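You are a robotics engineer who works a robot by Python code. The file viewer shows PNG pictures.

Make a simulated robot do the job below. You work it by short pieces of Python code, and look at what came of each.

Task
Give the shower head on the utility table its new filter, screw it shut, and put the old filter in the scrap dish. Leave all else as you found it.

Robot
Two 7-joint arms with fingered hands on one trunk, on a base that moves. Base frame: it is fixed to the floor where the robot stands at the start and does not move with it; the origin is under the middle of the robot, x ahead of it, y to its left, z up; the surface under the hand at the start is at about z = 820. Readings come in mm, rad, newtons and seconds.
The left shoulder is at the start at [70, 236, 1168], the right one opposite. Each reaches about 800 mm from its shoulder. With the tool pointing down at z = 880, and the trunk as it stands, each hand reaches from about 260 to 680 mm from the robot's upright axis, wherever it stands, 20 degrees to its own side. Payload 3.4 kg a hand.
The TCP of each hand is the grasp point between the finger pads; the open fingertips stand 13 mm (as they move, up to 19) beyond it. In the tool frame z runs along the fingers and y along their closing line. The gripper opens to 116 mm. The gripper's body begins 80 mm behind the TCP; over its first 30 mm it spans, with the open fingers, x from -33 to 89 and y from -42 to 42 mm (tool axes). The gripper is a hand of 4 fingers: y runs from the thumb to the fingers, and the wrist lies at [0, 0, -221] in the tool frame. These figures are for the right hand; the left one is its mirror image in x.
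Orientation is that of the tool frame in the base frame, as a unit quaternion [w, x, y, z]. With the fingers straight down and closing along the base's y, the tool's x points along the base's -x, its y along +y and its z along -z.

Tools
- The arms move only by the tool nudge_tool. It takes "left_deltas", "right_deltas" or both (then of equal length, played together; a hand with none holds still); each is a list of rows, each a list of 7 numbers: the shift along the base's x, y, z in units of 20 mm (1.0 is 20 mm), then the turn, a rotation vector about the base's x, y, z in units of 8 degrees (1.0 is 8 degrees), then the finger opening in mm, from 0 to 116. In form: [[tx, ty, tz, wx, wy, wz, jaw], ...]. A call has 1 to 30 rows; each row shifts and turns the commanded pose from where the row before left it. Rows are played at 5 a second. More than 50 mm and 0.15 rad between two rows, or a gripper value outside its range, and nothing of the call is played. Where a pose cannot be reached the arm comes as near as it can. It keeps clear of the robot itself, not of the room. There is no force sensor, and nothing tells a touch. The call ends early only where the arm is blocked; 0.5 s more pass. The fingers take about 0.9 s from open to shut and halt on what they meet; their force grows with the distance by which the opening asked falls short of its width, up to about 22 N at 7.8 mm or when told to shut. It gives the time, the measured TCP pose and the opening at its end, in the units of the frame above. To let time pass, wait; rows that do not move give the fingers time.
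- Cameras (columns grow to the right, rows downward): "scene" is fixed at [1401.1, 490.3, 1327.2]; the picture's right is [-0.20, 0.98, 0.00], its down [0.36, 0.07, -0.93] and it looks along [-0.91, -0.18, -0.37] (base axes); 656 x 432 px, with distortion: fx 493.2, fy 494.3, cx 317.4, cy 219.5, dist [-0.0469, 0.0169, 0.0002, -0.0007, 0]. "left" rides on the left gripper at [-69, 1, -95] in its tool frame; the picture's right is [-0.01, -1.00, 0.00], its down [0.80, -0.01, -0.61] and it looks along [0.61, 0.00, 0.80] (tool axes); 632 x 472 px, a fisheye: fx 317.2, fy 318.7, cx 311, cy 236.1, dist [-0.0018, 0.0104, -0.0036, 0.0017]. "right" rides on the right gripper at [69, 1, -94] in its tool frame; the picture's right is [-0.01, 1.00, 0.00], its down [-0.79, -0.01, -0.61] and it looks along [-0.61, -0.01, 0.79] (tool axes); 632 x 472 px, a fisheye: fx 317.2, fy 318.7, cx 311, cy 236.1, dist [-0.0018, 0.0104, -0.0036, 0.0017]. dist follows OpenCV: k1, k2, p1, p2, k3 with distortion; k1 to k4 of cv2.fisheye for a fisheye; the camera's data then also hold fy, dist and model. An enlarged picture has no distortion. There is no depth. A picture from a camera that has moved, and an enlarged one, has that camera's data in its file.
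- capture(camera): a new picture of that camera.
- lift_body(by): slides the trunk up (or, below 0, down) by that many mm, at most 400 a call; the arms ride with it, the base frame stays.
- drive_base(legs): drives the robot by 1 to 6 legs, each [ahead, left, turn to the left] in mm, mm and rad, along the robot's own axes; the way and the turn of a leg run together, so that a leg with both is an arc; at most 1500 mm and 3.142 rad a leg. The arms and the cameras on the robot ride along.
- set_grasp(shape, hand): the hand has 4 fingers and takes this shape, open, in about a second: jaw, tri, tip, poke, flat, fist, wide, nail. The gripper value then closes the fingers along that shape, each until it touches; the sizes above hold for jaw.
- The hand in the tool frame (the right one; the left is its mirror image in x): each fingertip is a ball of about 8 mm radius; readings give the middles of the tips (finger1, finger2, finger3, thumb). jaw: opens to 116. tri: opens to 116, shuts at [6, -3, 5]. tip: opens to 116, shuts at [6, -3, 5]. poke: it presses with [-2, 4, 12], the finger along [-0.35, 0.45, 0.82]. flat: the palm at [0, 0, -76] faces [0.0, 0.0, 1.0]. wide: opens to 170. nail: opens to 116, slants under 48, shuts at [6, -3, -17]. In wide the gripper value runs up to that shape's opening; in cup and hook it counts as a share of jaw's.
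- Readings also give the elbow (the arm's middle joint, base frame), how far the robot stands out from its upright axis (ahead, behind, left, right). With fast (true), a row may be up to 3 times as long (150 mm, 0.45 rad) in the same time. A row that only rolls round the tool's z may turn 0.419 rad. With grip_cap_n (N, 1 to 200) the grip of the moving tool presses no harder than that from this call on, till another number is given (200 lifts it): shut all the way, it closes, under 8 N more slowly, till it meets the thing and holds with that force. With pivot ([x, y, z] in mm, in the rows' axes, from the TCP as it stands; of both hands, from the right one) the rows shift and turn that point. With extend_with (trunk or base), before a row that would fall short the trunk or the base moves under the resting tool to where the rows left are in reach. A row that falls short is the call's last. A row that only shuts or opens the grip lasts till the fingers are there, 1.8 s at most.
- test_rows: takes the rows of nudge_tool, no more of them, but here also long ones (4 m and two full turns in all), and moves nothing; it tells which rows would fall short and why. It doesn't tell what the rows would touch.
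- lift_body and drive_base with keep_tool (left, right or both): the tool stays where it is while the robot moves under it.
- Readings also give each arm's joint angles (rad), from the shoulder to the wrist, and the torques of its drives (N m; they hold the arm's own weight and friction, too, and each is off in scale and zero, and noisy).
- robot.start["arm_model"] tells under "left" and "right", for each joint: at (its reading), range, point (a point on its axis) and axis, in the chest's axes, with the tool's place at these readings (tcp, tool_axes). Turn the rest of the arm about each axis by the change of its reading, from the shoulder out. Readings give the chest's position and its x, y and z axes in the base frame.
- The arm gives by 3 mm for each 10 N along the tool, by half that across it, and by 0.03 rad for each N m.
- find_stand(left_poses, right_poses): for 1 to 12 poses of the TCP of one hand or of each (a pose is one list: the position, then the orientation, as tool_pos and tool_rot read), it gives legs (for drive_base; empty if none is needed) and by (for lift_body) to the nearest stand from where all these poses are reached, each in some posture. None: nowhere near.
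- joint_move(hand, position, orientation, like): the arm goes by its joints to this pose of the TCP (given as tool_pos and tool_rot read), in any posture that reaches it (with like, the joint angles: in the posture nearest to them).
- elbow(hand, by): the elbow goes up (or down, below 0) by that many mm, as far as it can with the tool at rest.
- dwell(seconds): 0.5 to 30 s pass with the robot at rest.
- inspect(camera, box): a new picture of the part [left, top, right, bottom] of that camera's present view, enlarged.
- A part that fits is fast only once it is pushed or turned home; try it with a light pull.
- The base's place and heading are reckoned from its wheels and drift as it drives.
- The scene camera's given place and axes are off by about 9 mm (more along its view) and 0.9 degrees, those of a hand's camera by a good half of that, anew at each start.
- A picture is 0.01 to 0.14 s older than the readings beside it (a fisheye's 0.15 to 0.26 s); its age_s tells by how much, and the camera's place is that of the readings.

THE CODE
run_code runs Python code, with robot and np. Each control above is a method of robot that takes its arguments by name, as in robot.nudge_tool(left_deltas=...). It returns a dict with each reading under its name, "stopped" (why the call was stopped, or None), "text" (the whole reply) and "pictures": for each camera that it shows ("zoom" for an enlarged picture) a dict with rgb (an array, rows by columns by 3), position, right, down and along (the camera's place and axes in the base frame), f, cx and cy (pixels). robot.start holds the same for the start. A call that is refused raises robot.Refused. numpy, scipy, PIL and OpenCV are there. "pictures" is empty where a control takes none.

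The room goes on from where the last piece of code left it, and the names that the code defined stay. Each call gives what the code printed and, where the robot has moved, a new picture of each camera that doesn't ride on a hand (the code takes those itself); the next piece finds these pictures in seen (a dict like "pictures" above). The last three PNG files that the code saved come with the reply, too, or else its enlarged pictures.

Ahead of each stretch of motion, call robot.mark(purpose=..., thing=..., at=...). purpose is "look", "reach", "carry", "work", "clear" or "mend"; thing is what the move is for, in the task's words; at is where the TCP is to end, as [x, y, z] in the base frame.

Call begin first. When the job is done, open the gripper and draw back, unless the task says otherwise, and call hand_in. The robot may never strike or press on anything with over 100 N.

Request:
begin()

```text
The code runs in /workdir/runs/start0.
time: 0.0
left_tool_pos: [333.0, 366.1, 1088.7]
left_tool_rot: [-0.001, 0.0, 1.0, -0.001]
left_grip_width: 115.9
left_shape: jaw
left_fingertips: [[-19.8, 65.7, 5.4], [19.8, 66.4, 5.2], [19.2, -66.0, 5.1], [-19.2, -66.7, 4.7]]
left_joint angles: [1.03, 1.564, -0.518, 2.161, -1.272, 1.991, -0.913]
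left_joint torques: [7.37, 5.9, 5.1, -0.84, 0.0, -0.01, -0.01]
left_elbow: [95.7, 505.7, 1179.1]
right_tool_pos: [472.5, 47.5, 1173.3]
right_tool_rot: [0.0, 0.0, 1.0, -0.001]
right_grip_width: 116.1
right_shape: jaw
right_fingertips: [[18.6, 66.5, 5.2], [-19.1, 66.3, 5.3], [-19.4, -66.5, 5.3], [18.8, -65.8, 4.5]]
right_joint angles: [1.895, -0.08, -1.222, 0.96, 1.667, -2.011, -0.452]
right_joint torques: [12.21, 2.39, 4.95, -0.12, -0.09, -0.07, -0.03]
right_elbow: [322.5, -184.8, 1264.6]
trunk travel left (down, up): [-675.0, 265.0]
robot x, y, heading: [-1.0, 0.9, 0.006]
stands out: [519.0, 263.0, 576.0, 291.0]
chest position: [2.5, 1.5, 1169.3]
chest axes: [[1.0, 0.0, -0.0023], [0.0, 1.0, -0.0017], [0.0023, 0.0017, 1.0]]
at 0 s; pictures: scene
```

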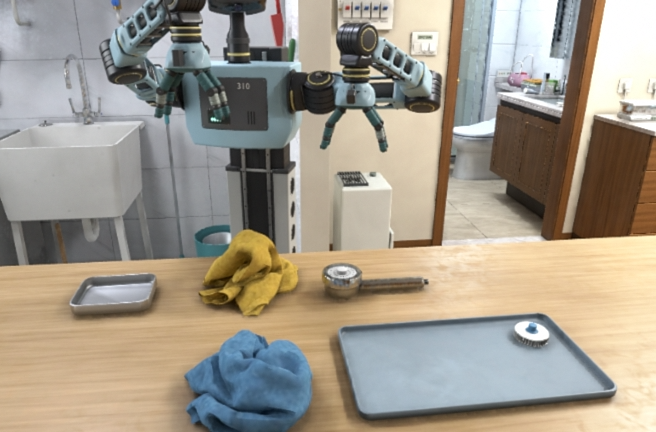

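```python
import numpy as np, json
from PIL import Image
print(robot.start.keys())
print(robot.start['arm_model'])
def save(p,name,scale=1):
    im=Image.fromarray(p['rgb'])
    if scale!=1: im=im.resize((int(im.width*scale),int(im.height*scale)),Image.LANCZOS)
    im.save(name)
r=robot.inspect(camera='scene',box=[310,245,440,315]); z1=r['pictures']['zoom']; save(z1,'z1.png')
print(r['text'])
print({k:v for k,v in z1.items() if k!='rgb'})
r=robot.inspect(camera='scene',box=[495,305,570,360]); z2=r['pictures']['zoom']; save(z2,'z2.png')
r=robot.inspect(camera='scene',box=[55,255,175,335]); z3=r['pictures']['zoom']; save(z3,'z3.png')
```

```text
dict_keys(['stopped', 'text', 'time', 'left_tool_pos', 'left_tool_rot', 'left_grip_width', 'left_shape', 'left_fingertips', 'left_joint angles', 'left_joint torques', 'left_elbow', 'right_tool_pos', 'right_tool_rot', 'right_grip_width', 'right_shape', 'right_fingertips', 'right_joint angles', 'right_joint torques', 'right_elbow', 'trunk travel left (down, up)', 'robot x, y, heading', 'stands out', 'chest position', 'chest axes', 'pictures', 'arm_model'])
{'left': {'at': [1.0294, 1.56399, -0.51801, 2.16107, -1.27269, 1.99125, -0.91228], 'range': [[-1.15192, 2.96706], [-0.40143, 2.56563], [-2.56563, 2.56563], [0.03491, 2.51327], [-2.86234, 2.86234], [-2.00713, 2.00713], [-3.00197, 3.00197]], 'point': [[67.3, 167.2, 0.5], [67.3, 234.1, 0.7], [67.7, 316.1, 0.5], [93.8, 507.5, 14.3], [177.8, 476.8, 61.8], [326.5, 361.2, 146.3], [326.7, 361.4, 91.3]], 'axis': [[0.0, -1.0, -0.0017], [0.5133, -0.0015, 0.8582], [-0.0058, -1.0, 0.0018], [0.4914, -0.0044, -0.8709], [-0.7203, 0.5601, -0.4092], [0.6123, 0.7906, 0.0042], [-0.0035, -0.0026, 1.0]], 'slides': [False, False, False, False, False, False, False], 'tcp': [327.3, 361.8, -75.2], 'tool_axes':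 [[-1.0, 0.0006, -0.0035], [0.0006, 1.0, 0.0026], [0.0035, 0.0026, -1.0]]}, 'right': {'at': [1.8949, -0.07976, -1.22243, 0.96063, 1.66644, -2.01114, -0.45152], 'range': [[-1.15192, 2.96706], [-0.40143, 2.56563], [-2.56563, 2.56563], [0.03491, 2.51327], [-2.86234, 2.86234], [-2.00713, 2.00713], [-3.00197, 3.00197]], 'point': [[67.3, -171.2, 0.0], [67.3, -238.1, -0.2], [144.7, -231.6, 26.1], [320.3, -189.6, 95.9], [383.7, -124.2, 140.2], [464.8, 43.5, 229.0], [465.1, 43.7, 174.0]], 'axis': [[0.0, -1.0, -0.0017], [0.3206, 0.0016, -0.9472], [0.9442, 0.0791, 0.3197], [-0.2756, -0.3419, 0.8984], [0.3932, 0.8128, 0.4299], [0.8995, -0.4369, 0.0034], [0.0048, 0.0021, -1.0]], 'slides': [False, False, False, False, False, False, False], 'tcp': [465.9, 44.0, 7.5], 'tool_axes': [[-1.0, 0.0007, -0.0048], [0.0007, 1.0, 0.0021], [0.0048, 0.0021, -1.0]]}}
5.02 times; it has an f, cx and cy of its own
{'position': array([1401.1,  490.3, 1327.2]), 'right': array([-0.1987,  0.9801,  0.    ]), 'down': array([ 0.3606,  0.0731, -0.9299]), 'along': array([-0.9113, -0.1848, -0.3679]), 'f': 2475.5, 'cx': 37.2, 'cy': -85.6, 'age_s': 0.079}
at 0 s; pictures: z1.png, z2.png, z3.png
```

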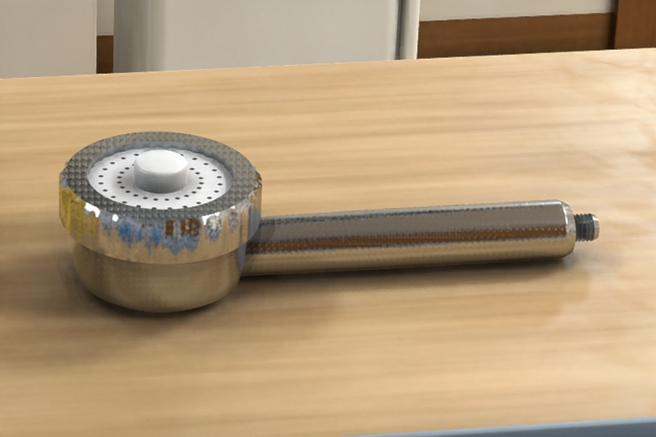

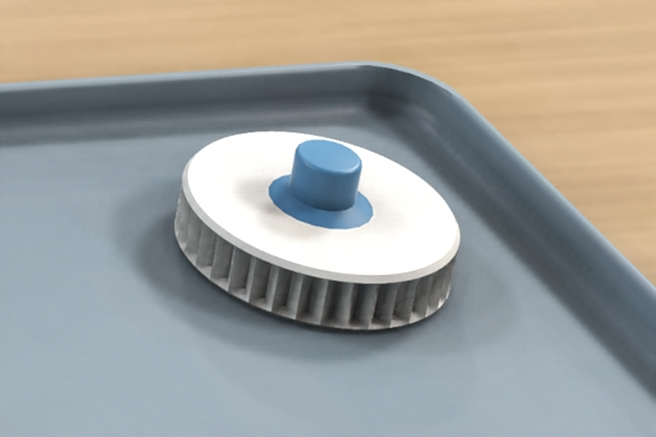

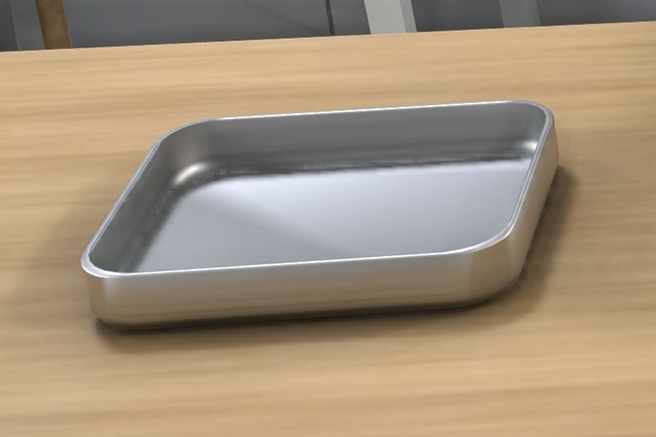

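```python
r=robot.capture(camera='left'); L0=r['pictures']['left']; save(L0,'l0.png',1.6)
print({k:v for k,v in L0.items() if k!='rgb'})
r=robot.capture(camera='right'); R0=r['pictures']['right']; save(R0,'r0.png',1.6)
print({k:v for k,v in R0.items() if k!='rgb'})
r=robot.capture(camera='scene'); S0=r['pictures']['scene']; save(S0,'s0.png',2)
print({k:v for k,v in S0.items() if k!='rgb'})
```

```text
{'position': array([ 401.1,  365.1, 1185.1]), 'right': array([ 8.e-03, -1.e+00,  6.e-04]), 'down': array([-0.7938, -0.006 ,  0.6081]), 'along': array([-0.6081, -0.0052, -0.7939]), 'f': 317.2, 'cx': 311.0, 'cy': 236.1, 'fy': 318.7, 'dist': array([-0.0018,  0.0104, -0.0036,  0.0017]), 'model': 'fisheye', 'age_s': 0.188}
{'position': array([ 401.9,   48.4, 1268. ]), 'right': array([ 0.0096,  1.    , -0.0016]), 'down': array([ 0.7945, -0.0066,  0.6072]), 'along': array([ 0.6072, -0.0072, -0.7945]), 'f': 317.2, 'cx': 311.0, 'cy': 236.1, 'fy': 318.7, 'dist': array([-0.0018,  0.0104, -0.0036,  0.0017]), 'model': 'fisheye', 'age_s': 0.165}
{'position': array([1401.1,  490.3, 1327.2]), 'right': array([-0.1987,  0.9801,  0.    ]), 'down': array([ 0.3606,  0.0731, -0.9299]), 'along': array([-0.9113, -0.1848, -0.3679]), 'f': 493.2, 'cx': 317.4, 'cy': 219.5, 'fy': 494.3, 'dist': array([-0.0469,  0.0169,  0.0002, -0.0007,  0.    ]), 'model': 'radial', 'age_s': 0.079}
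at 0 s; pictures: l0.png, r0.png, s0.png
```

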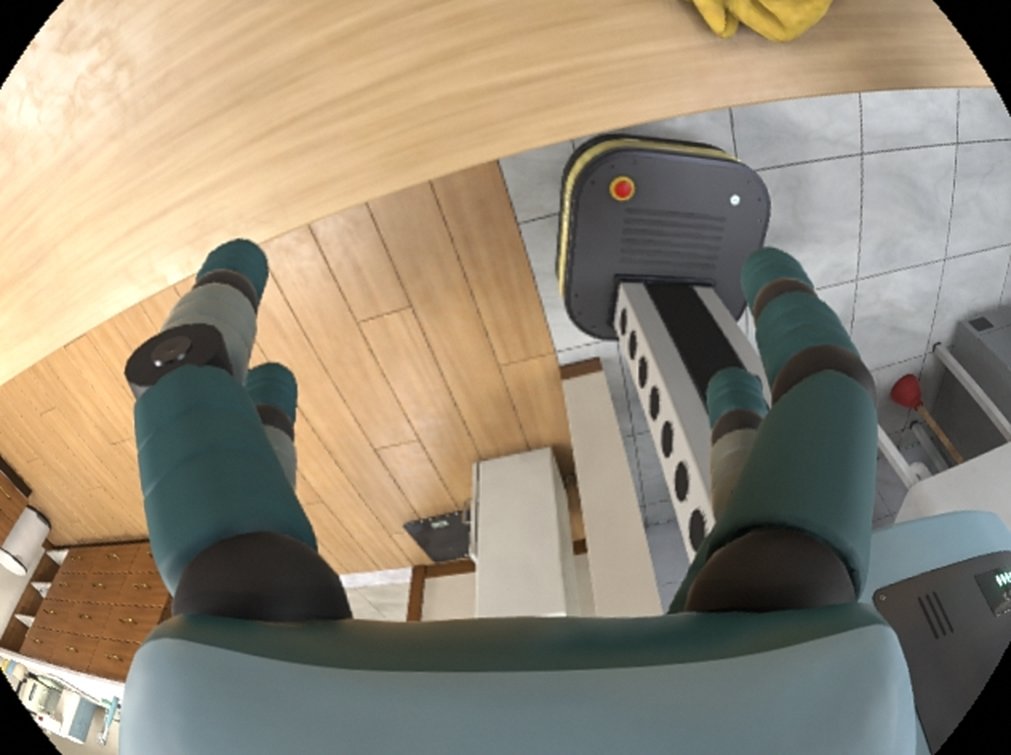

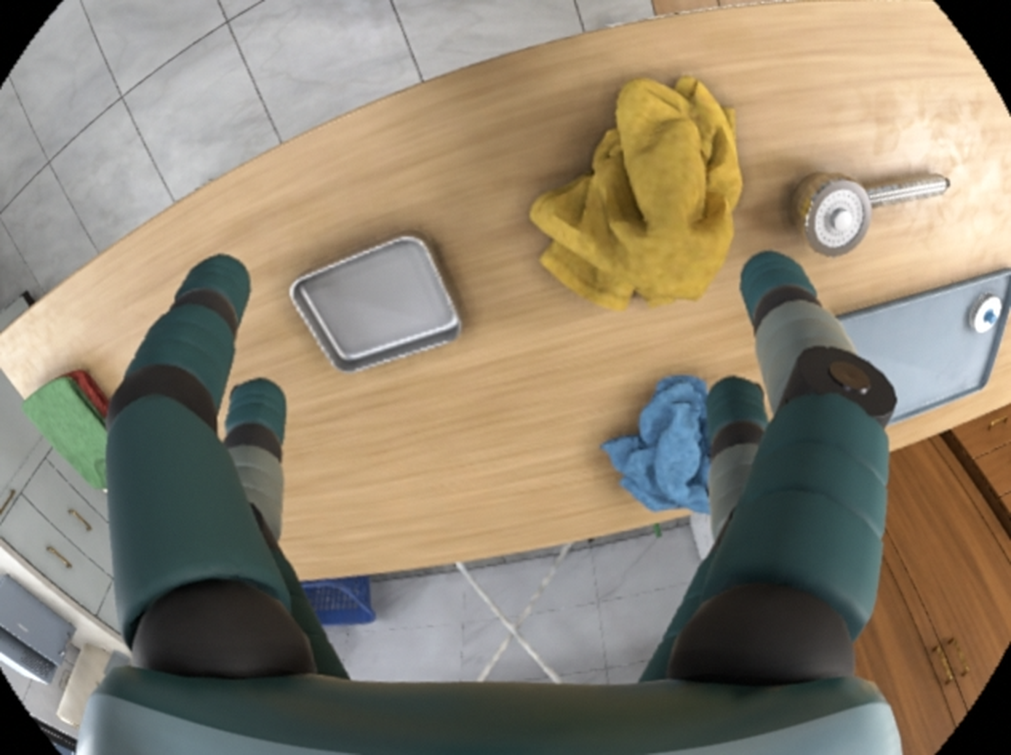

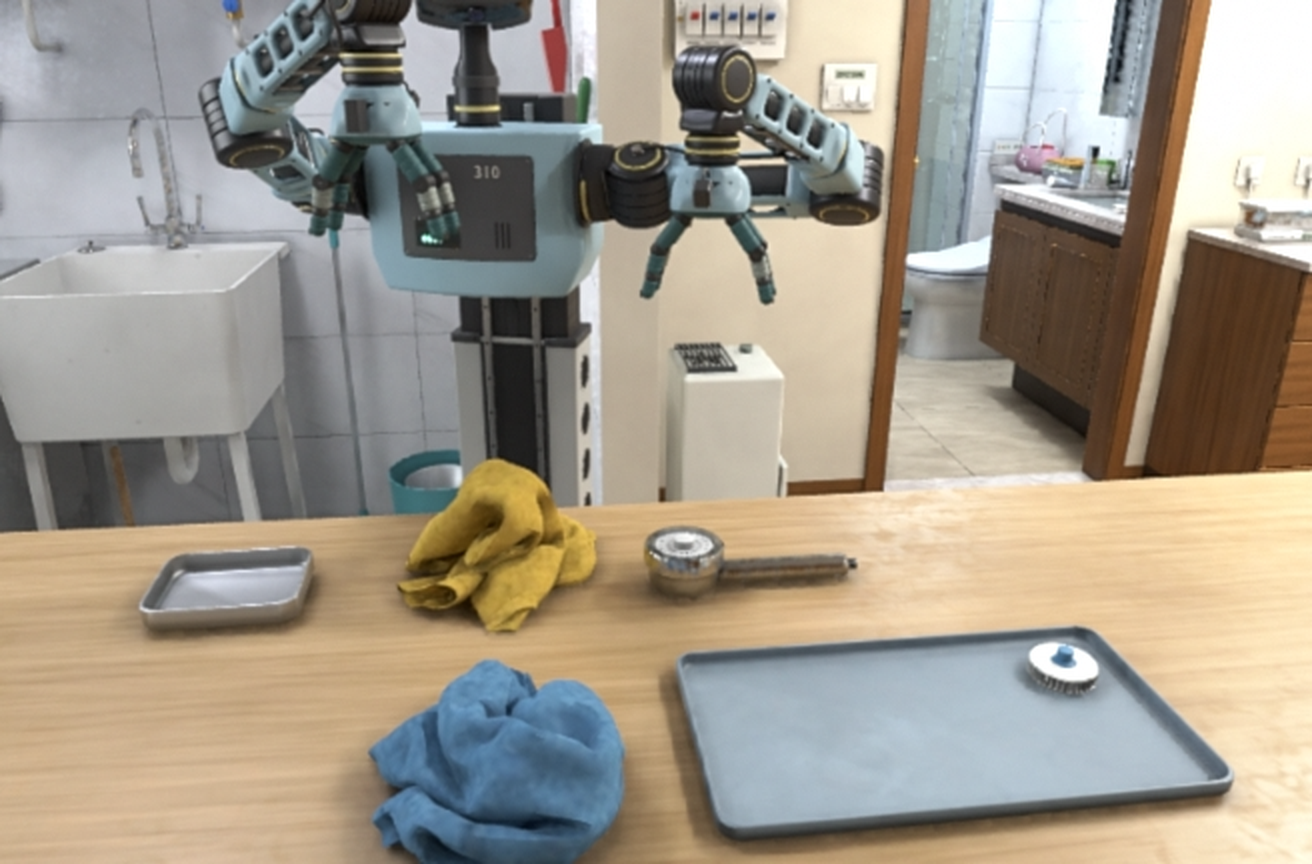

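```python
import cv2
from scipy.spatial.transform import Rotation as Rot
np.set_printoptions(precision=2,suppress=True,linewidth=150)
def ray(p,u,v):
    m=p.get('model')
    if m=='fisheye':
        K=np.array([[p['f'],0,p['cx']],[0,p['fy'],p['cy']],[0,0,1.]])
        xy=cv2.fisheye.undistortPoints(np.array([[[u,v]]],float),K,np.array(p['dist'],float)).ravel()
    elif m=='radial':
        K=np.array([[p['f'],0,p['cx']],[0,p['fy'],p['cy']],[0,0,1.]])
        xy=cv2.undistortPoints(np.array([[[u,v]]],float),K,np.array(p['dist'],float)).ravel()
    else:
        xy=[(u-p['cx'])/p['f'],(v-p['cy'])/p.get('fy',p['f'])]
    d=xy[0]*np.array(p['right'])+xy[1]*np.array(p['down'])+np.array(p['along'])
    return np.array(p['position'],float),d/np.linalg.norm(d)
def onz(p,u,v,z):
    o,d=ray(p,u,v); return o+d*(z-o[2])/d[2]
def proj(p,X):
    X=np.atleast_2d(np.array(X,float))-np.array(p['position'])
    c=np.stack([X@np.array(p['right']),X@np.array(p['down']),X@np.array(p['along'])],1)
    m=p.get('model')
    K=np.array([[p['f'],0,p['cx']],[0,p.get('fy',p['f']),p['cy']],[0,0,1.]])
    if m=='fisheye':
        return cv2.fisheye.projectPoints(c.reshape(-1,1,3),np.zeros(3),np.zeros(3),K,np.array(p['dist'],float))[0].reshape(-1,2)
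    if m=='radial':
        return cv2.projectPoints(c.reshape(-1,1,3),np.zeros(3),np.zeros(3),K,np.array(p['dist'],float))[0].reshape(-1,2)
    return np.stack([K[0,0]*c[:,0]/c[:,2]+K[0,2],K[1,1]*c[:,1]/c[:,2]+K[1,2]],1)
def tri(*rs):
    A=np.zeros((3,3));b=np.zeros(3)
    for o,d in rs:
        M=np.eye(3)-np.outer(d,d);A+=M;b+=M@o
    X=np.linalg.solve(A,b)
    return X,[float(np.linalg.norm(np.cross(X-o,d))) for o,d in rs]
r=robot.inspect(camera='right',box=[485,85,605,175]); zr1=r['pictures']['zoom']; save(zr1,'zr1.png',1.5)
print({k:v for k,v in zr1.items() if k!='rgb'},zr1['rgb'].shape)
r=robot.inspect(camera='scene',box=[316,256,368,302]); z4=r['pictures']['zoom']; save(z4,'z4.png',1.5)
print({k:v for k,v in z4.items() if k!='rgb'},z4['rgb'].shape)
r=robot.inspect(camera='right',box=[572,165,632,225]); zr2=r['pictures']['zoom']; save(zr2,'zr2.png',1.5)
print({k:v for k,v in zr2.items() if k!='rgb'},zr2['rgb'].shape)
```

```text
{'position': array([ 401.9,   48.4, 1268. ]), 'right': array([ 0.01,  1.  , -0.  ]), 'down': array([ 0.79, -0.01,  0.61]), 'along': array([ 0.61, -0.01, -0.79]), 'f': 724.0, 'cx': -448.8, 'cy': 670.7, 'age_s': 0.165} (632, 632, 3)
{'position': array([1401.1,  490.3, 1327.2]), 'right': array([-0.2 ,  0.98,  0.  ]), 'down': array([ 0.36,  0.07, -0.93]), 'along': array([-0.91, -0.18, -0.37]), 'f': 4681.6, 'cx': 93.8, 'cy': -345.8, 'age_s': 0.079} (437, 656, 3)
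{'position': array([ 401.9,   48.4, 1268. ]), 'right': array([ 0.01,  1.  , -0.  ]), 'down': array([ 0.79, -0.01,  0.61]), 'along': array([ 0.61, -0.01, -0.79]), 'f': 1155.7, 'cx': -1240.9, 'cy': 548.7, 'age_s': 0.165} (632, 632, 3)
at 0 s; pictures: zr1.png, z4.png, zr2.png
```

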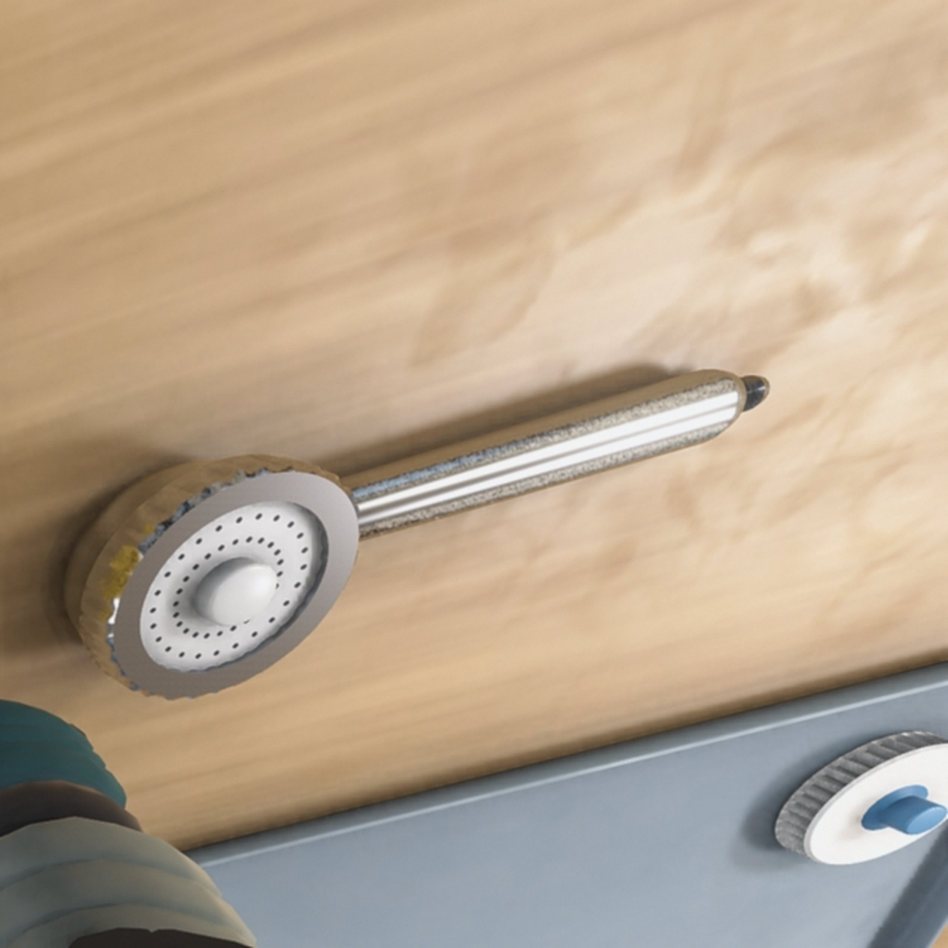

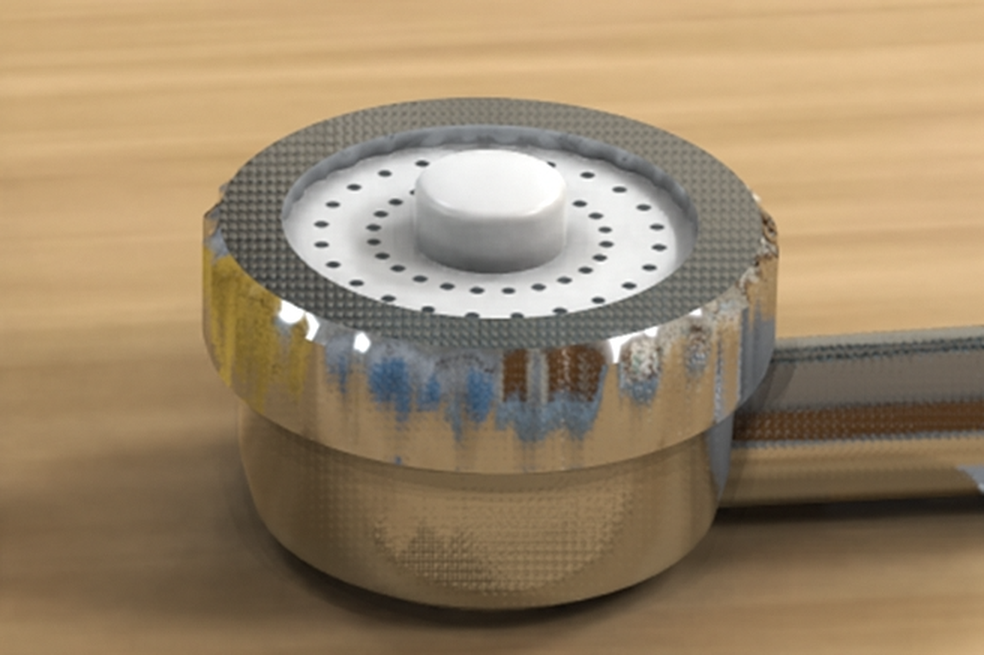

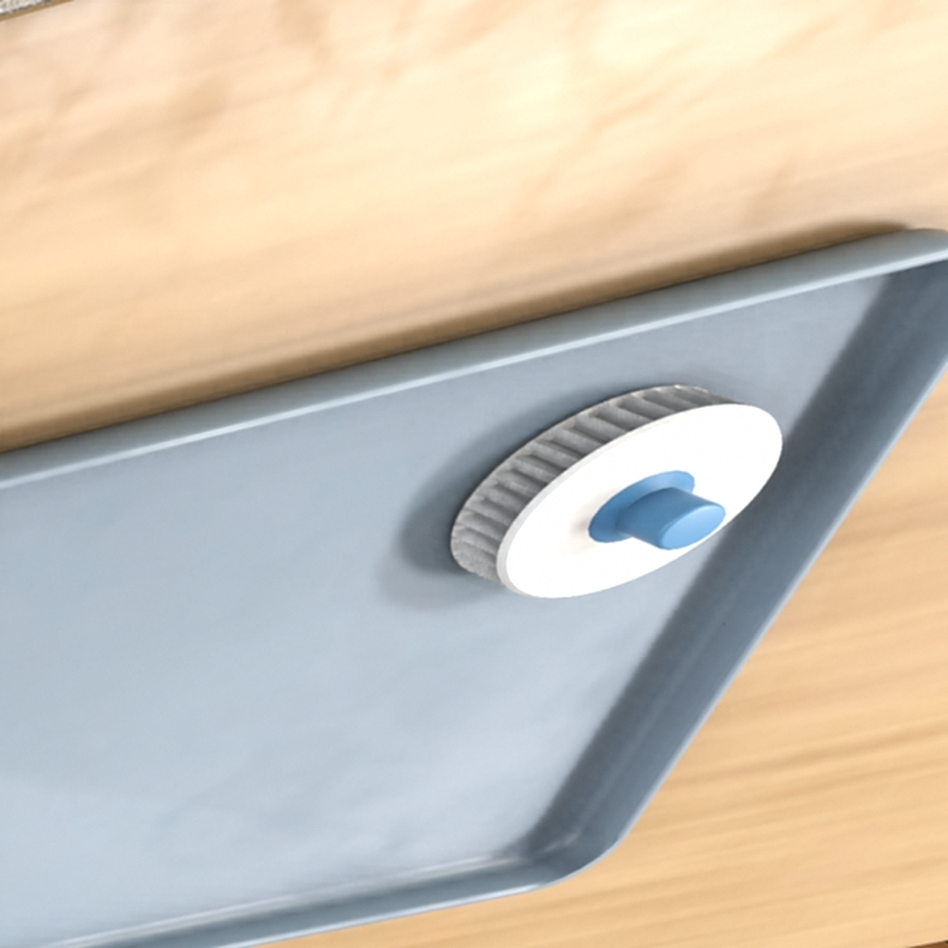

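```python
print('plate knob',tri(ray(z4,490/1.5,182/1.5),ray(zr1,245/1.5,594/1.5)))
print('ring top c',tri(ray(z4,490/1.5,220/1.5),ray(zr1,236/1.5,585/1.5)))
print('filter knob',tri(ray(z2,328,157),ray(zr2,693/1.5,526/1.5)))
print('filter top c',tri(ray(z2,321,201),ray(zr2,642/1.5,505/1.5)))
print('handle end',tri(ray(z1,597,227),ray(zr1,763/1.5,390/1.5)))
for n,(u,v) in dict(dish_c=(115,293),d1=(70,305),d2=(82,276),d3=(156,275),d4=(151,304),t1=(339,329),t2=(543,313),t3=(617,390),t4=(363,418),ycl=(299,272),ycl2=(252,314),ycl3=(200,296),bcl=(312,380),bcl2=(246,335),edge1=(0,266),edge2=(440,246),edge3=(655,236)).items():
    print(n,onz(S0,u,v,820),onz(S0,u,v,840))
for n,(u,v) in dict(dish_c=(375,302),d1=(292,288),d2=(413,236),d3=(462,328),d4=(345,372),ycl=(742,180),ycl2=(700,298),ycl3=(690,76),edge1=(420,82),edge2=(800,8),edge3=(0,335),far=(460,562)).items():
    print(n,onz(R0,u/1.6,v/1.6,820),onz(R0,u/1.6,v/1.6,840))
```

```text
plate knob (array([523.5 , 366.28, 873.61]), [4.404738725867072, 4.404738725867299])
ring top c (array([522.37, 366.46, 867.18]), [4.672378417586095, 4.672378417586085])
filter knob (array([624.75, 714.94, 853.27]), [4.958849454750246, 4.95884945475049])
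filter top c (array([624.66, 715.19, 841.58]), [4.7429537923280956, 4.742953792328249])
handle end (array([467.5 , 541.1 , 834.65]), [5.726380036437211, 5.726380036437214])
dish_c [626.02 -88.77 820.  ] [656.58 -65.93 840.  ]
d1 [ 686.51 -149.36  820.  ] [ 714.69 -124.13  840.  ]
d2 [ 575.02 -201.99  820.  ] [ 607.59 -174.69  840.  ]
d3 [537.22 -44.78 820.  ] [571.29 -23.68 840.  ]
d4 [649.7    5.22 820.  ] [679.33  24.35 840.  ]
t1 [659.36 379.47 820.  ] [688.61 383.84 840.  ]
t2 [532.81 753.11 820.  ] [567.05 742.74 840.  ]
t3 [738.87 817.85 820.  ] [764.99 804.93 840.  ]
t4 [866.77 446.82 820.  ] [887.84 448.53 840.  ]
ycl [460.44 258.16 820.  ] [497.54 267.32 840.  ]
ycl2 [643.35 210.71 820.  ] [673.23 221.74 840.  ]
ycl3 [601.24  86.87 820.  ] [632.78 102.78 840.  ]
bcl [803.02 360.59 820.  ] [826.61 365.7  840.  ]
bcl2 [710.3  221.96 820.  ] [737.54 232.54 840.  ]
edge1 [ 571.68 -418.85  820.  ] [ 604.38 -383.    840.  ]
edge2 [258.46 567.51 820.  ] [303.52 564.47 840.  ]
edge3 [  83.33 1128.32  820.  ] [ 135.29 1103.16  840.  ]
dish_c [646.15 -80.15 820.  ] [635.25 -74.41 840.  ]
d1 [ 625.51 -168.46  820.  ] [ 615.53 -158.77  840.  ]
d2 [575.96 -33.92 820.  ] [568.19 -30.25 840.  ]
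d3 [679.23   7.98 820.  ] [666.85   9.79 840.  ]
d4 [ 734.63 -129.02  820.  ] [ 719.78 -121.1   840.  ]
ycl [510.46 279.23 820.  ] [505.61 268.92 840.  ]
ycl2 [641.19 257.82 820.  ] [630.51 248.47 840.  ]
ycl3 [418.67 213.94 820.  ] [417.92 206.55 840.  ]
edge1 [432.07 -17.95 820.  ] [430.72 -14.98 840.  ]
edge2 [334.73 317.17 820.  ] [337.73 305.17 840.  ]
edge3 [ 655.79 -717.62  820.  ] [ 644.46 -683.42  840.  ]
far [1122.02  -20.92  820.  ] [1089.87  -17.83  840.  ]
at 0 s; pictures: none, as the robot has not moved
```

```python
for n,(u,v) in dict(fl=(580,150),f=(650,135),fr=(745,160),l=(557,240),r=(770,220),bl=(575,325),estop=(622,188)).items():
    print(n,onz(L0,u/1.6,v/1.6,100),onz(L0,u/1.6,v/1.6,250))
for n,(u,v) in dict(pil1=(563,365),pil2=(598,358),box1=(478,462),box2=(552,448),mat=(405,520),cab=(190,600)).items():
    print(n,onz(L0,u/1.6,v/1.6,0))
for n,(u,v) in dict(e1=(0,385),e2=(280,237),e3=(497,160),e4=(730,108),e5=(990,87)).items():
    print(n,onz(L0,u/1.6,v/1.6,820))
def quat(psi_deg):
    q=(Rot.from_euler('z',psi_deg,degrees=True)*Rot.from_euler('y',180,degrees=True)).as_quat()
    return [float(q[3]),float(q[0]),float(q[1]),float(q[2])]
lp=[[480,500,840]+quat(107),[625,715,855]+quat(107),[625,715,900]+quat(107),[522,366,850]+quat(107)]
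rp=[[522,366,860]+quat(0),[522,366,930]+quat(0),[640,-80,860]+quat(0),[640,-80,920]+quat(0),[420,330,835]+quat(0)]
r=robot.find_stand(left_poses=lp,right_poses=rp); print(r['text'])
r=robot.inspect(camera='left',box=[300,50,520,250]); save(r['pictures']['zoom'],'zl.png',1.5)
```

```text
fl [178.84 187.47 100.  ] [209.56 212.03 250.  ]
f [224.48  36.63 100.  ] [248.89  82.04 250.  ]
fr [ 195.33 -199.98  100.  ] [ 223.77 -121.87  250.  ]
l [-34.1  225.29 100.  ] [ 26.06 244.62 250.  ]
r [  56.53 -301.48  100.  ] [ 104.16 -209.33  250.  ]
bl [-261.75  164.09  100.  ] [-170.12  191.88  250.  ]
estop [ 98.11  87.06 100.  ] [139.99 125.49 250.  ]
pil1 [-458.78  167.87    0.  ]
pil2 [-432.73   67.22    0.  ]
box1 [-866.73  421.22    0.  ]
box2 [-798.2   174.05    0.  ]
mat [-1209.56   715.38     0.  ]
cab [-2243.7   2245.64     0.  ]
e1 [ 103.7  1050.95  820.  ]
e2 [262.42 539.3  820.  ]
e3 [316.91 364.69 820.  ]
e4 [370.34 194.51 820.  ]
e5 [458.42 -85.25 820.  ]
legs: [[75.0, 225.0, 0.0]]
by: 0.0
at 0 s; pictures: scene, zl.png
```

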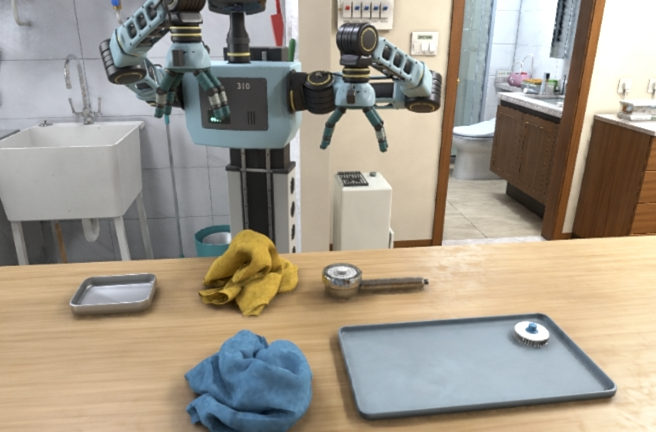

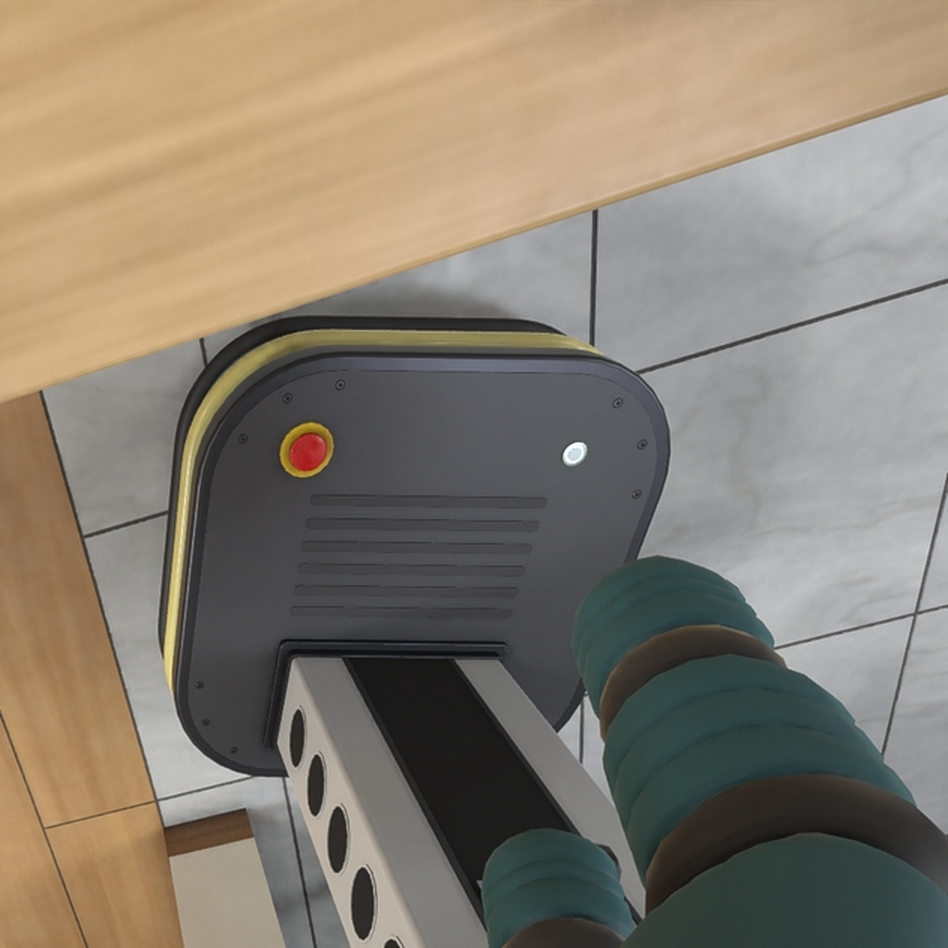

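```python
robot.mark(purpose='reach',thing='shower head',at=[542,337,1173])
r=robot.drive_base(legs=[[70,290,0]]); print(r['text']); st=r
views={'right':[],'left':[]}
def zoom_at(cam,X,half_mm=60,minhalf=None):
    r=robot.capture(camera=cam); p=r['pictures'][cam]
    uv=proj(p,X)[0]; d=np.linalg.norm(np.array(X)-p['position'])
    h=half_mm/d*p['f']
    if minhalf: h=max(h,minhalf)
    H,W=p['rgb'].shape[:2]
    box=[max(0,uv[0]-h),max(0,uv[1]-h),min(W,uv[0]+h),min(H,uv[1]+h)]
    z=robot.inspect(camera=cam,box=[int(round(b)) for b in box])
    zz=z['pictures']['zoom']
    return p,zz,z
HEAD=np.array([522,366,867.])
R1,zR1,rr=zoom_at('right',HEAD,60); save(R1,'r1.png',1.6); save(zR1,'zr.png',1.5)
print(rr['text']); print(rr.keys())
r=robot.capture(camera='left'); L1=r['pictures']['left']; save(L1,'l1.png',1.6)
```

```text
time: 3.0
left_tool_pos: [402.3, 662.7, 1089.4]
left_tool_rot: [-0.001, 0.002, 1.0, 0.0]
left_grip_width: 115.9
left_shape: jaw
left_fingertips: [[-19.8, 65.7, 5.4], [19.8, 66.4, 5.2], [19.2, -66.0, 5.1], [-19.2, -66.7, 4.7]]
left_joint angles: [1.03, 1.562, -0.517, 2.161, -1.272, 1.993, -0.911]
left_joint torques: [6.59, 6.59, 5.01, -1.1, -0.04, -0.07, -0.03]
left_elbow: [165.9, 806.7, 1181.3]
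right_tool_pos: [540.0, 345.3, 1173.2]
right_tool_rot: [0.0, 0.001, 1.0, -0.001]
right_grip_width: 116.1
right_shape: jaw
right_fingertips: [[18.6, 66.5, 5.2], [-19.1, 66.3, 5.3], [-19.4, -66.5, 5.3], [18.8, -65.8, 4.5]]
right_joint angles: [1.895, -0.08, -1.222, 0.96, 1.667, -2.012, -0.452]
right_joint torques: [11.78, 1.77, 4.87, -0.51, -0.04, -0.06, -0.06]
right_elbow: [391.4, 109.2, 1265.6]
trunk travel left (down, up): [-675.0, 265.0]
robot x, y, heading: [68.9, 296.9, -0.003]
stands out: [519.0, 263.0, 575.0, 291.0]
chest position: [70.8, 299.5, 1168.4]
chest axes: [[1.0, -0.0026, -0.0022], [0.0026, 1.0, -0.0013], [0.0022, 0.0013, 1.0]]
4.78 times; it has an f, cx and cy of its own
dict_keys(['stopped', 'text', '4.78 times; it has an f, cx and cy of its own', 'pictures'])
at 3 s; pictures: scene, r1.png, zr.png, l1.png
```

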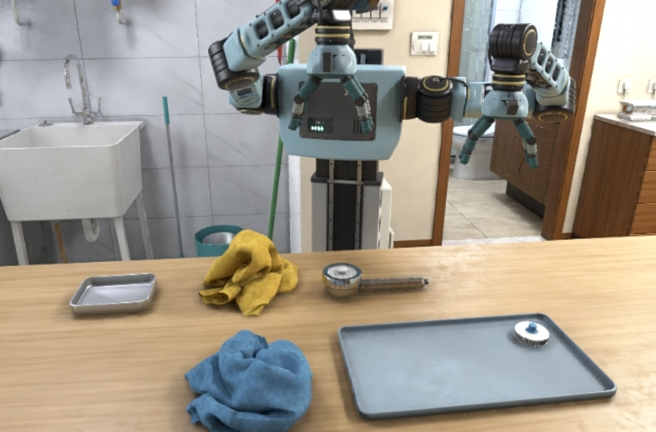

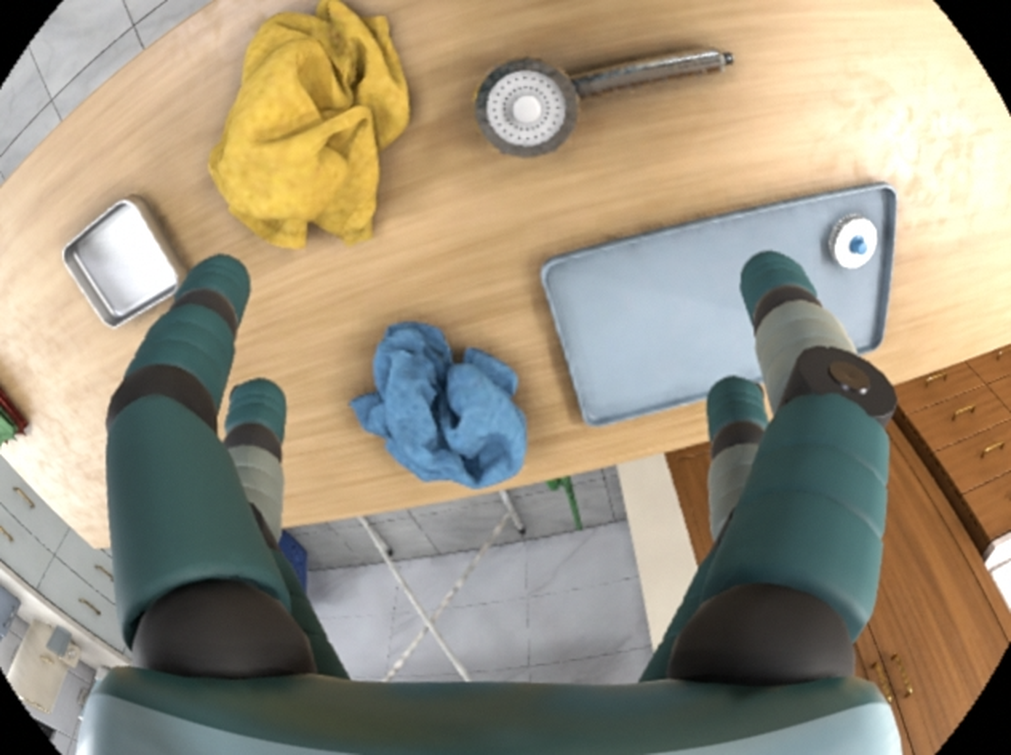

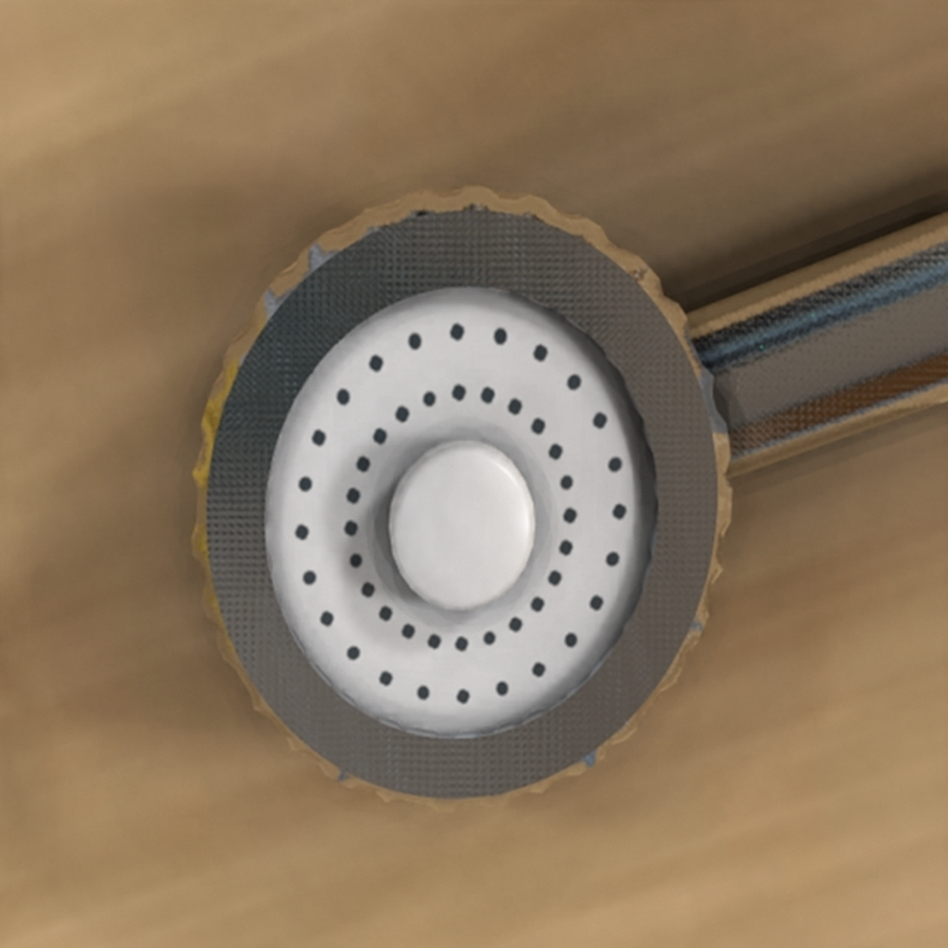

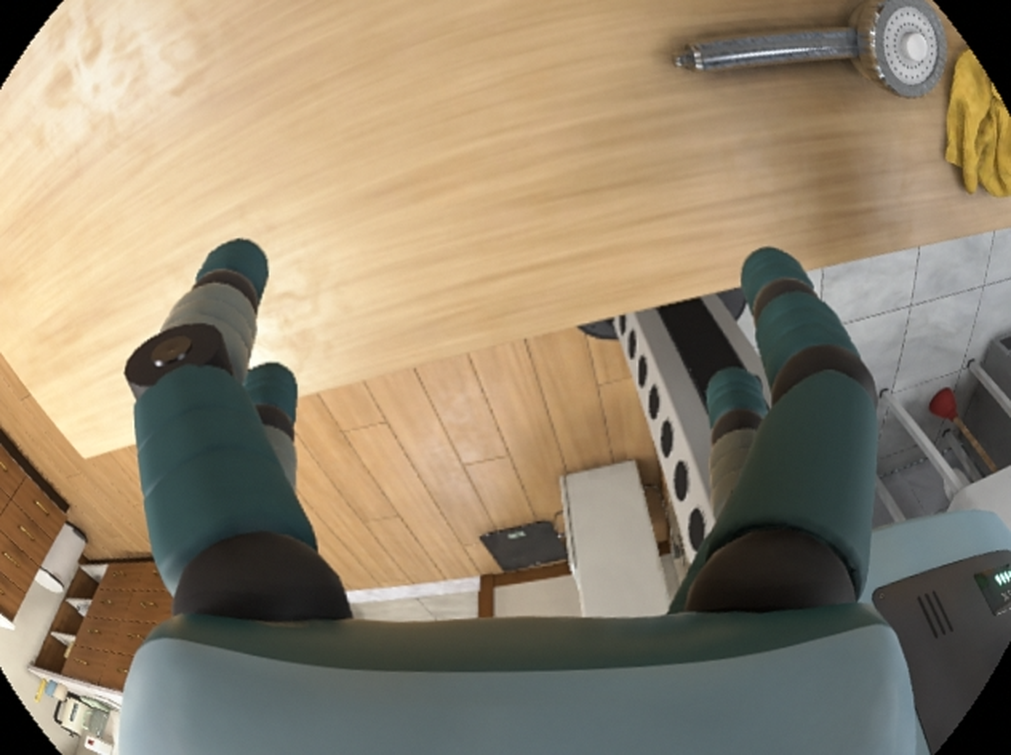

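```python
def Rq(q): return Rot.from_quat([q[1],q[2],q[3],q[0]])
def pose(st,h): return np.array(st[h+'_tool_pos'],float),Rq(st[h+'_tool_rot'])
_,zL1,_=zoom_at('left',HEAD,65); save(zL1,'zl.png',1.5)
_,zL1h,_=zoom_at('left',[480,500,835],70); save(zL1h,'zlh.png',1.5)
_,zR1h,_=zoom_at('right',[480,500,835],70); save(zR1h,'zrh.png',1.5)
_,zR1f,_=zoom_at('right',[625,715,845],70)
st1=st
for z in (zR1,zL1,zL1h,zR1h): print({k:v for k,v in z.items() if k!='rgb'})
```

```text
{'position': array([ 471.5,  345.7, 1266.7]), 'right': array([ 0.01,  1.  , -0.  ]), 'down': array([ 0.8 , -0.01,  0.61]), 'along': array([ 0.61, -0.01, -0.8 ]), 'f': 1516.2, 'cx': 210.8, 'cy': 1232.7, 'age_s': 0.186}
{'position': array([ 472.3,  663.6, 1185.5]), 'right': array([ 0., -1.,  0.]), 'down': array([-0.79, -0.  ,  0.61]), 'along': array([-0.61, -0.  , -0.79]), 'f': 424.0, 'cx': -277.5, 'cy': 909.2, 'age_s': 0.209}
{'position': array([ 472.3,  663.6, 1185.5]), 'right': array([ 0., -1.,  0.]), 'down': array([-0.79, -0.  ,  0.61]), 'along': array([-0.61, -0.  , -0.79]), 'f': 957.7, 'cx': -307.8, 'cy': 1089.9, 'age_s': 0.209}
{'position': array([ 471.5,  345.7, 1266.7]), 'right': array([ 0.01,  1.  , -0.  ]), 'down': array([ 0.8 , -0.01,  0.61]), 'along': array([ 0.61, -0.01, -0.8 ]), 'f': 1183.7, 'cx': -258.2, 'cy': 1226.3, 'age_s': 0.186}
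at 3 s; pictures: zl.png, zlh.png, zrh.png
```

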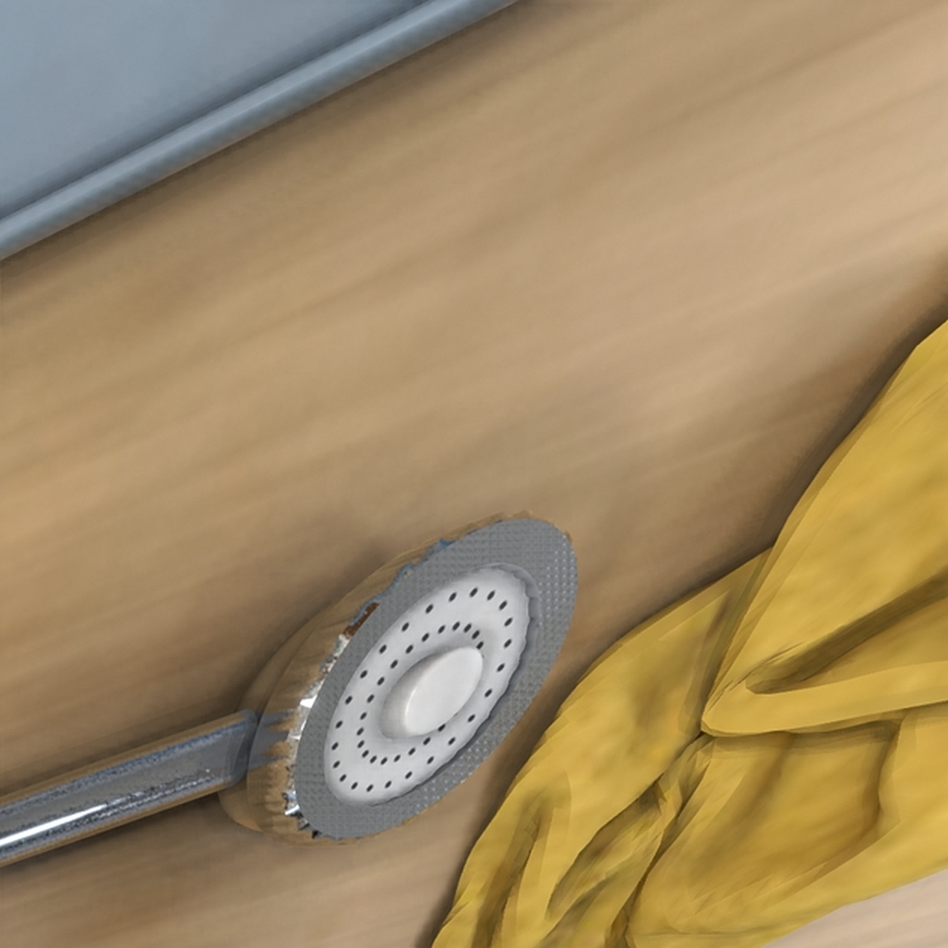

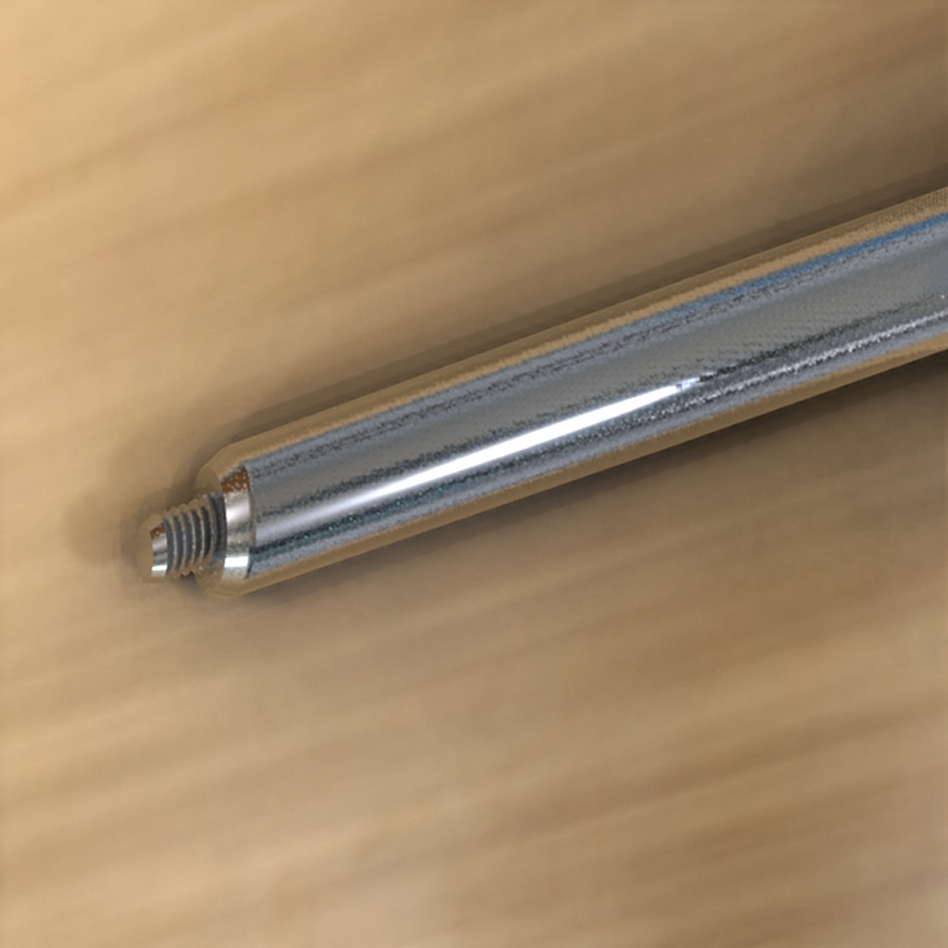

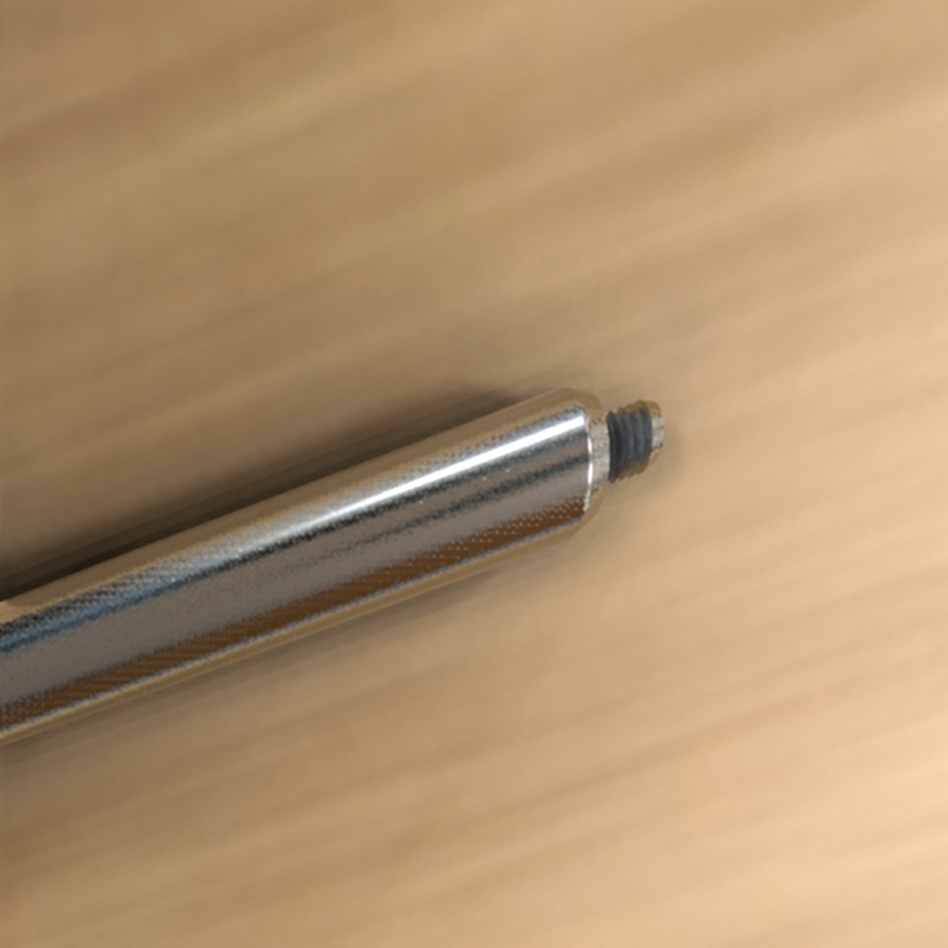

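```python
from scipy.optimize import least_squares
from scipy import ndimage as ndi
def circfit(P):
    P=np.array(P)[:,:2]; A=np.c_[2*P,np.ones(len(P))]; s=np.linalg.lstsq(A,(P**2).sum(1),rcond=None)[0]
    r=np.sqrt(s[2]+s[0]**2+s[1]**2); return s[:2],r,np.linalg.norm(P-s[:2],axis=1)-r
def holes(p,c,z=862,rmax=27,k=25):
    g=cv2.cvtColor(p['rgb'],cv2.COLOR_RGB2GRAY)
    bg=cv2.morphologyEx(g,cv2.MORPH_CLOSE,cv2.getStructuringElement(cv2.MORPH_ELLIPSE,(k,k))).astype(float)
    m=(g<0.6*bg)&(bg>130)
    lab,n=ndi.label(m); out=[]
    for i in range(1,n+1):
        ys,xs=np.nonzero(lab==i)
        if len(xs)<4 or len(xs)>k*k*0.7: continue
        w=bg[ys,xs]-g[ys,xs]; u=(xs*w).sum()/w.sum(); v=(ys*w).sum()/w.sum()
        X=onz(p,u,v,z)
        if np.linalg.norm(X[:2]-c[:2])<rmax: out.append((u,v))
    return np.array(out)
def holefit(p,c,z=862,k=25,r0=(16.6,24.3)):
    uv=holes(p,np.array(c),z,rmax=28,k=k); P=np.array([onz(p,u,v,z) for u,v in uv])[:,:2]
    def res(x):
        d=np.linalg.norm(P-x[:2],axis=1); e=d[:,None]-x[2]*np.array(r0)[None]
        return e[np.arange(len(d)),np.abs(e).argmin(1)]
    s=least_squares(res,[c[0],c[1],1.0],loss='cauchy',f_scale=0.3)
    e=res(s.x); good=np.abs(e)<0.5
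    return s.x,int(good.sum()),len(e),float(e[good].std()),uv[good],np.linalg.norm(P-s.x[:2],axis=1)[good]
cR=onz(zR1,461/1.5,520/1.5,862); cL=onz(zL1,424/1.5,690/1.5,862); print(cR,cL)
fR=holefit(zR1,cR); print(fR[:4],np.sort(fR[5]))
fL=holefit(zL1,cL,k=15); print(fL[:4])
def rayto(p,X):
    o=np.array(p['position'],float); d=np.array(X)-o; return o,d/np.linalg.norm(d)
print('plate',tri(rayto(zR1,[*fR[0][:2],862]),rayto(zL1,[*fL[0][:2],862])))
print('nipple',tri(ray(zR1h,652/1.5,433/1.5),ray(zL1h,152/1.5,549/1.5)))
for z,pts in ((zR1h,[(0,600),(0,742),(555,390),(570,530)]),(zL1h,[(948,187),(948,350),(235,443),(240,597)])):
    print([onz(z,u/1.5,v/1.5,835) for u,v in pts])
```

```text
[521.43 366.28 862.  ] [525.49 366.15 862.  ]
(array([521.59, 366.07,   1.01]), 48, 50, 0.10966679287861138) [16.91 16.91 16.92 16.93 16.93 16.94 16.94 16.94 16.94 16.94 16.94 16.94 16.95 16.95 16.95 16.95 16.95 16.95 16.96 16.96 16.96 16.96 16.98 16.98
 24.46 24.47 24.48 24.48 24.48 24.49 24.5  24.5  24.54 24.54 24.54 24.55 24.55 24.55 24.55 24.55 24.55 24.56 24.56 24.56 24.56 24.57 24.57 24.57]
(array([524.03, 367.24,   1.  ]), 44, 45, 0.11499546702377979)
plate (array([522.99, 366.18, 860.74]), [1.2347509438265571, 1.2347509438263202])
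nipple (array([467.9 , 543.15, 833.18]), [2.169105023545181, 2.1691050235451286])
[array([490.38, 421.41, 835.  ]), array([514.62, 424.31, 835.  ]), array([459.16, 521.91, 835.  ]), array([480.48, 531.39, 835.  ])]
[array([520.67, 418.87, 835.  ]), array([499.58, 406.14, 835.  ]), array([486.02, 532.39, 835.  ]), array([462.57, 524.37, 835.  ])]
at 3 s; pictures: none, as the robot has not moved
```

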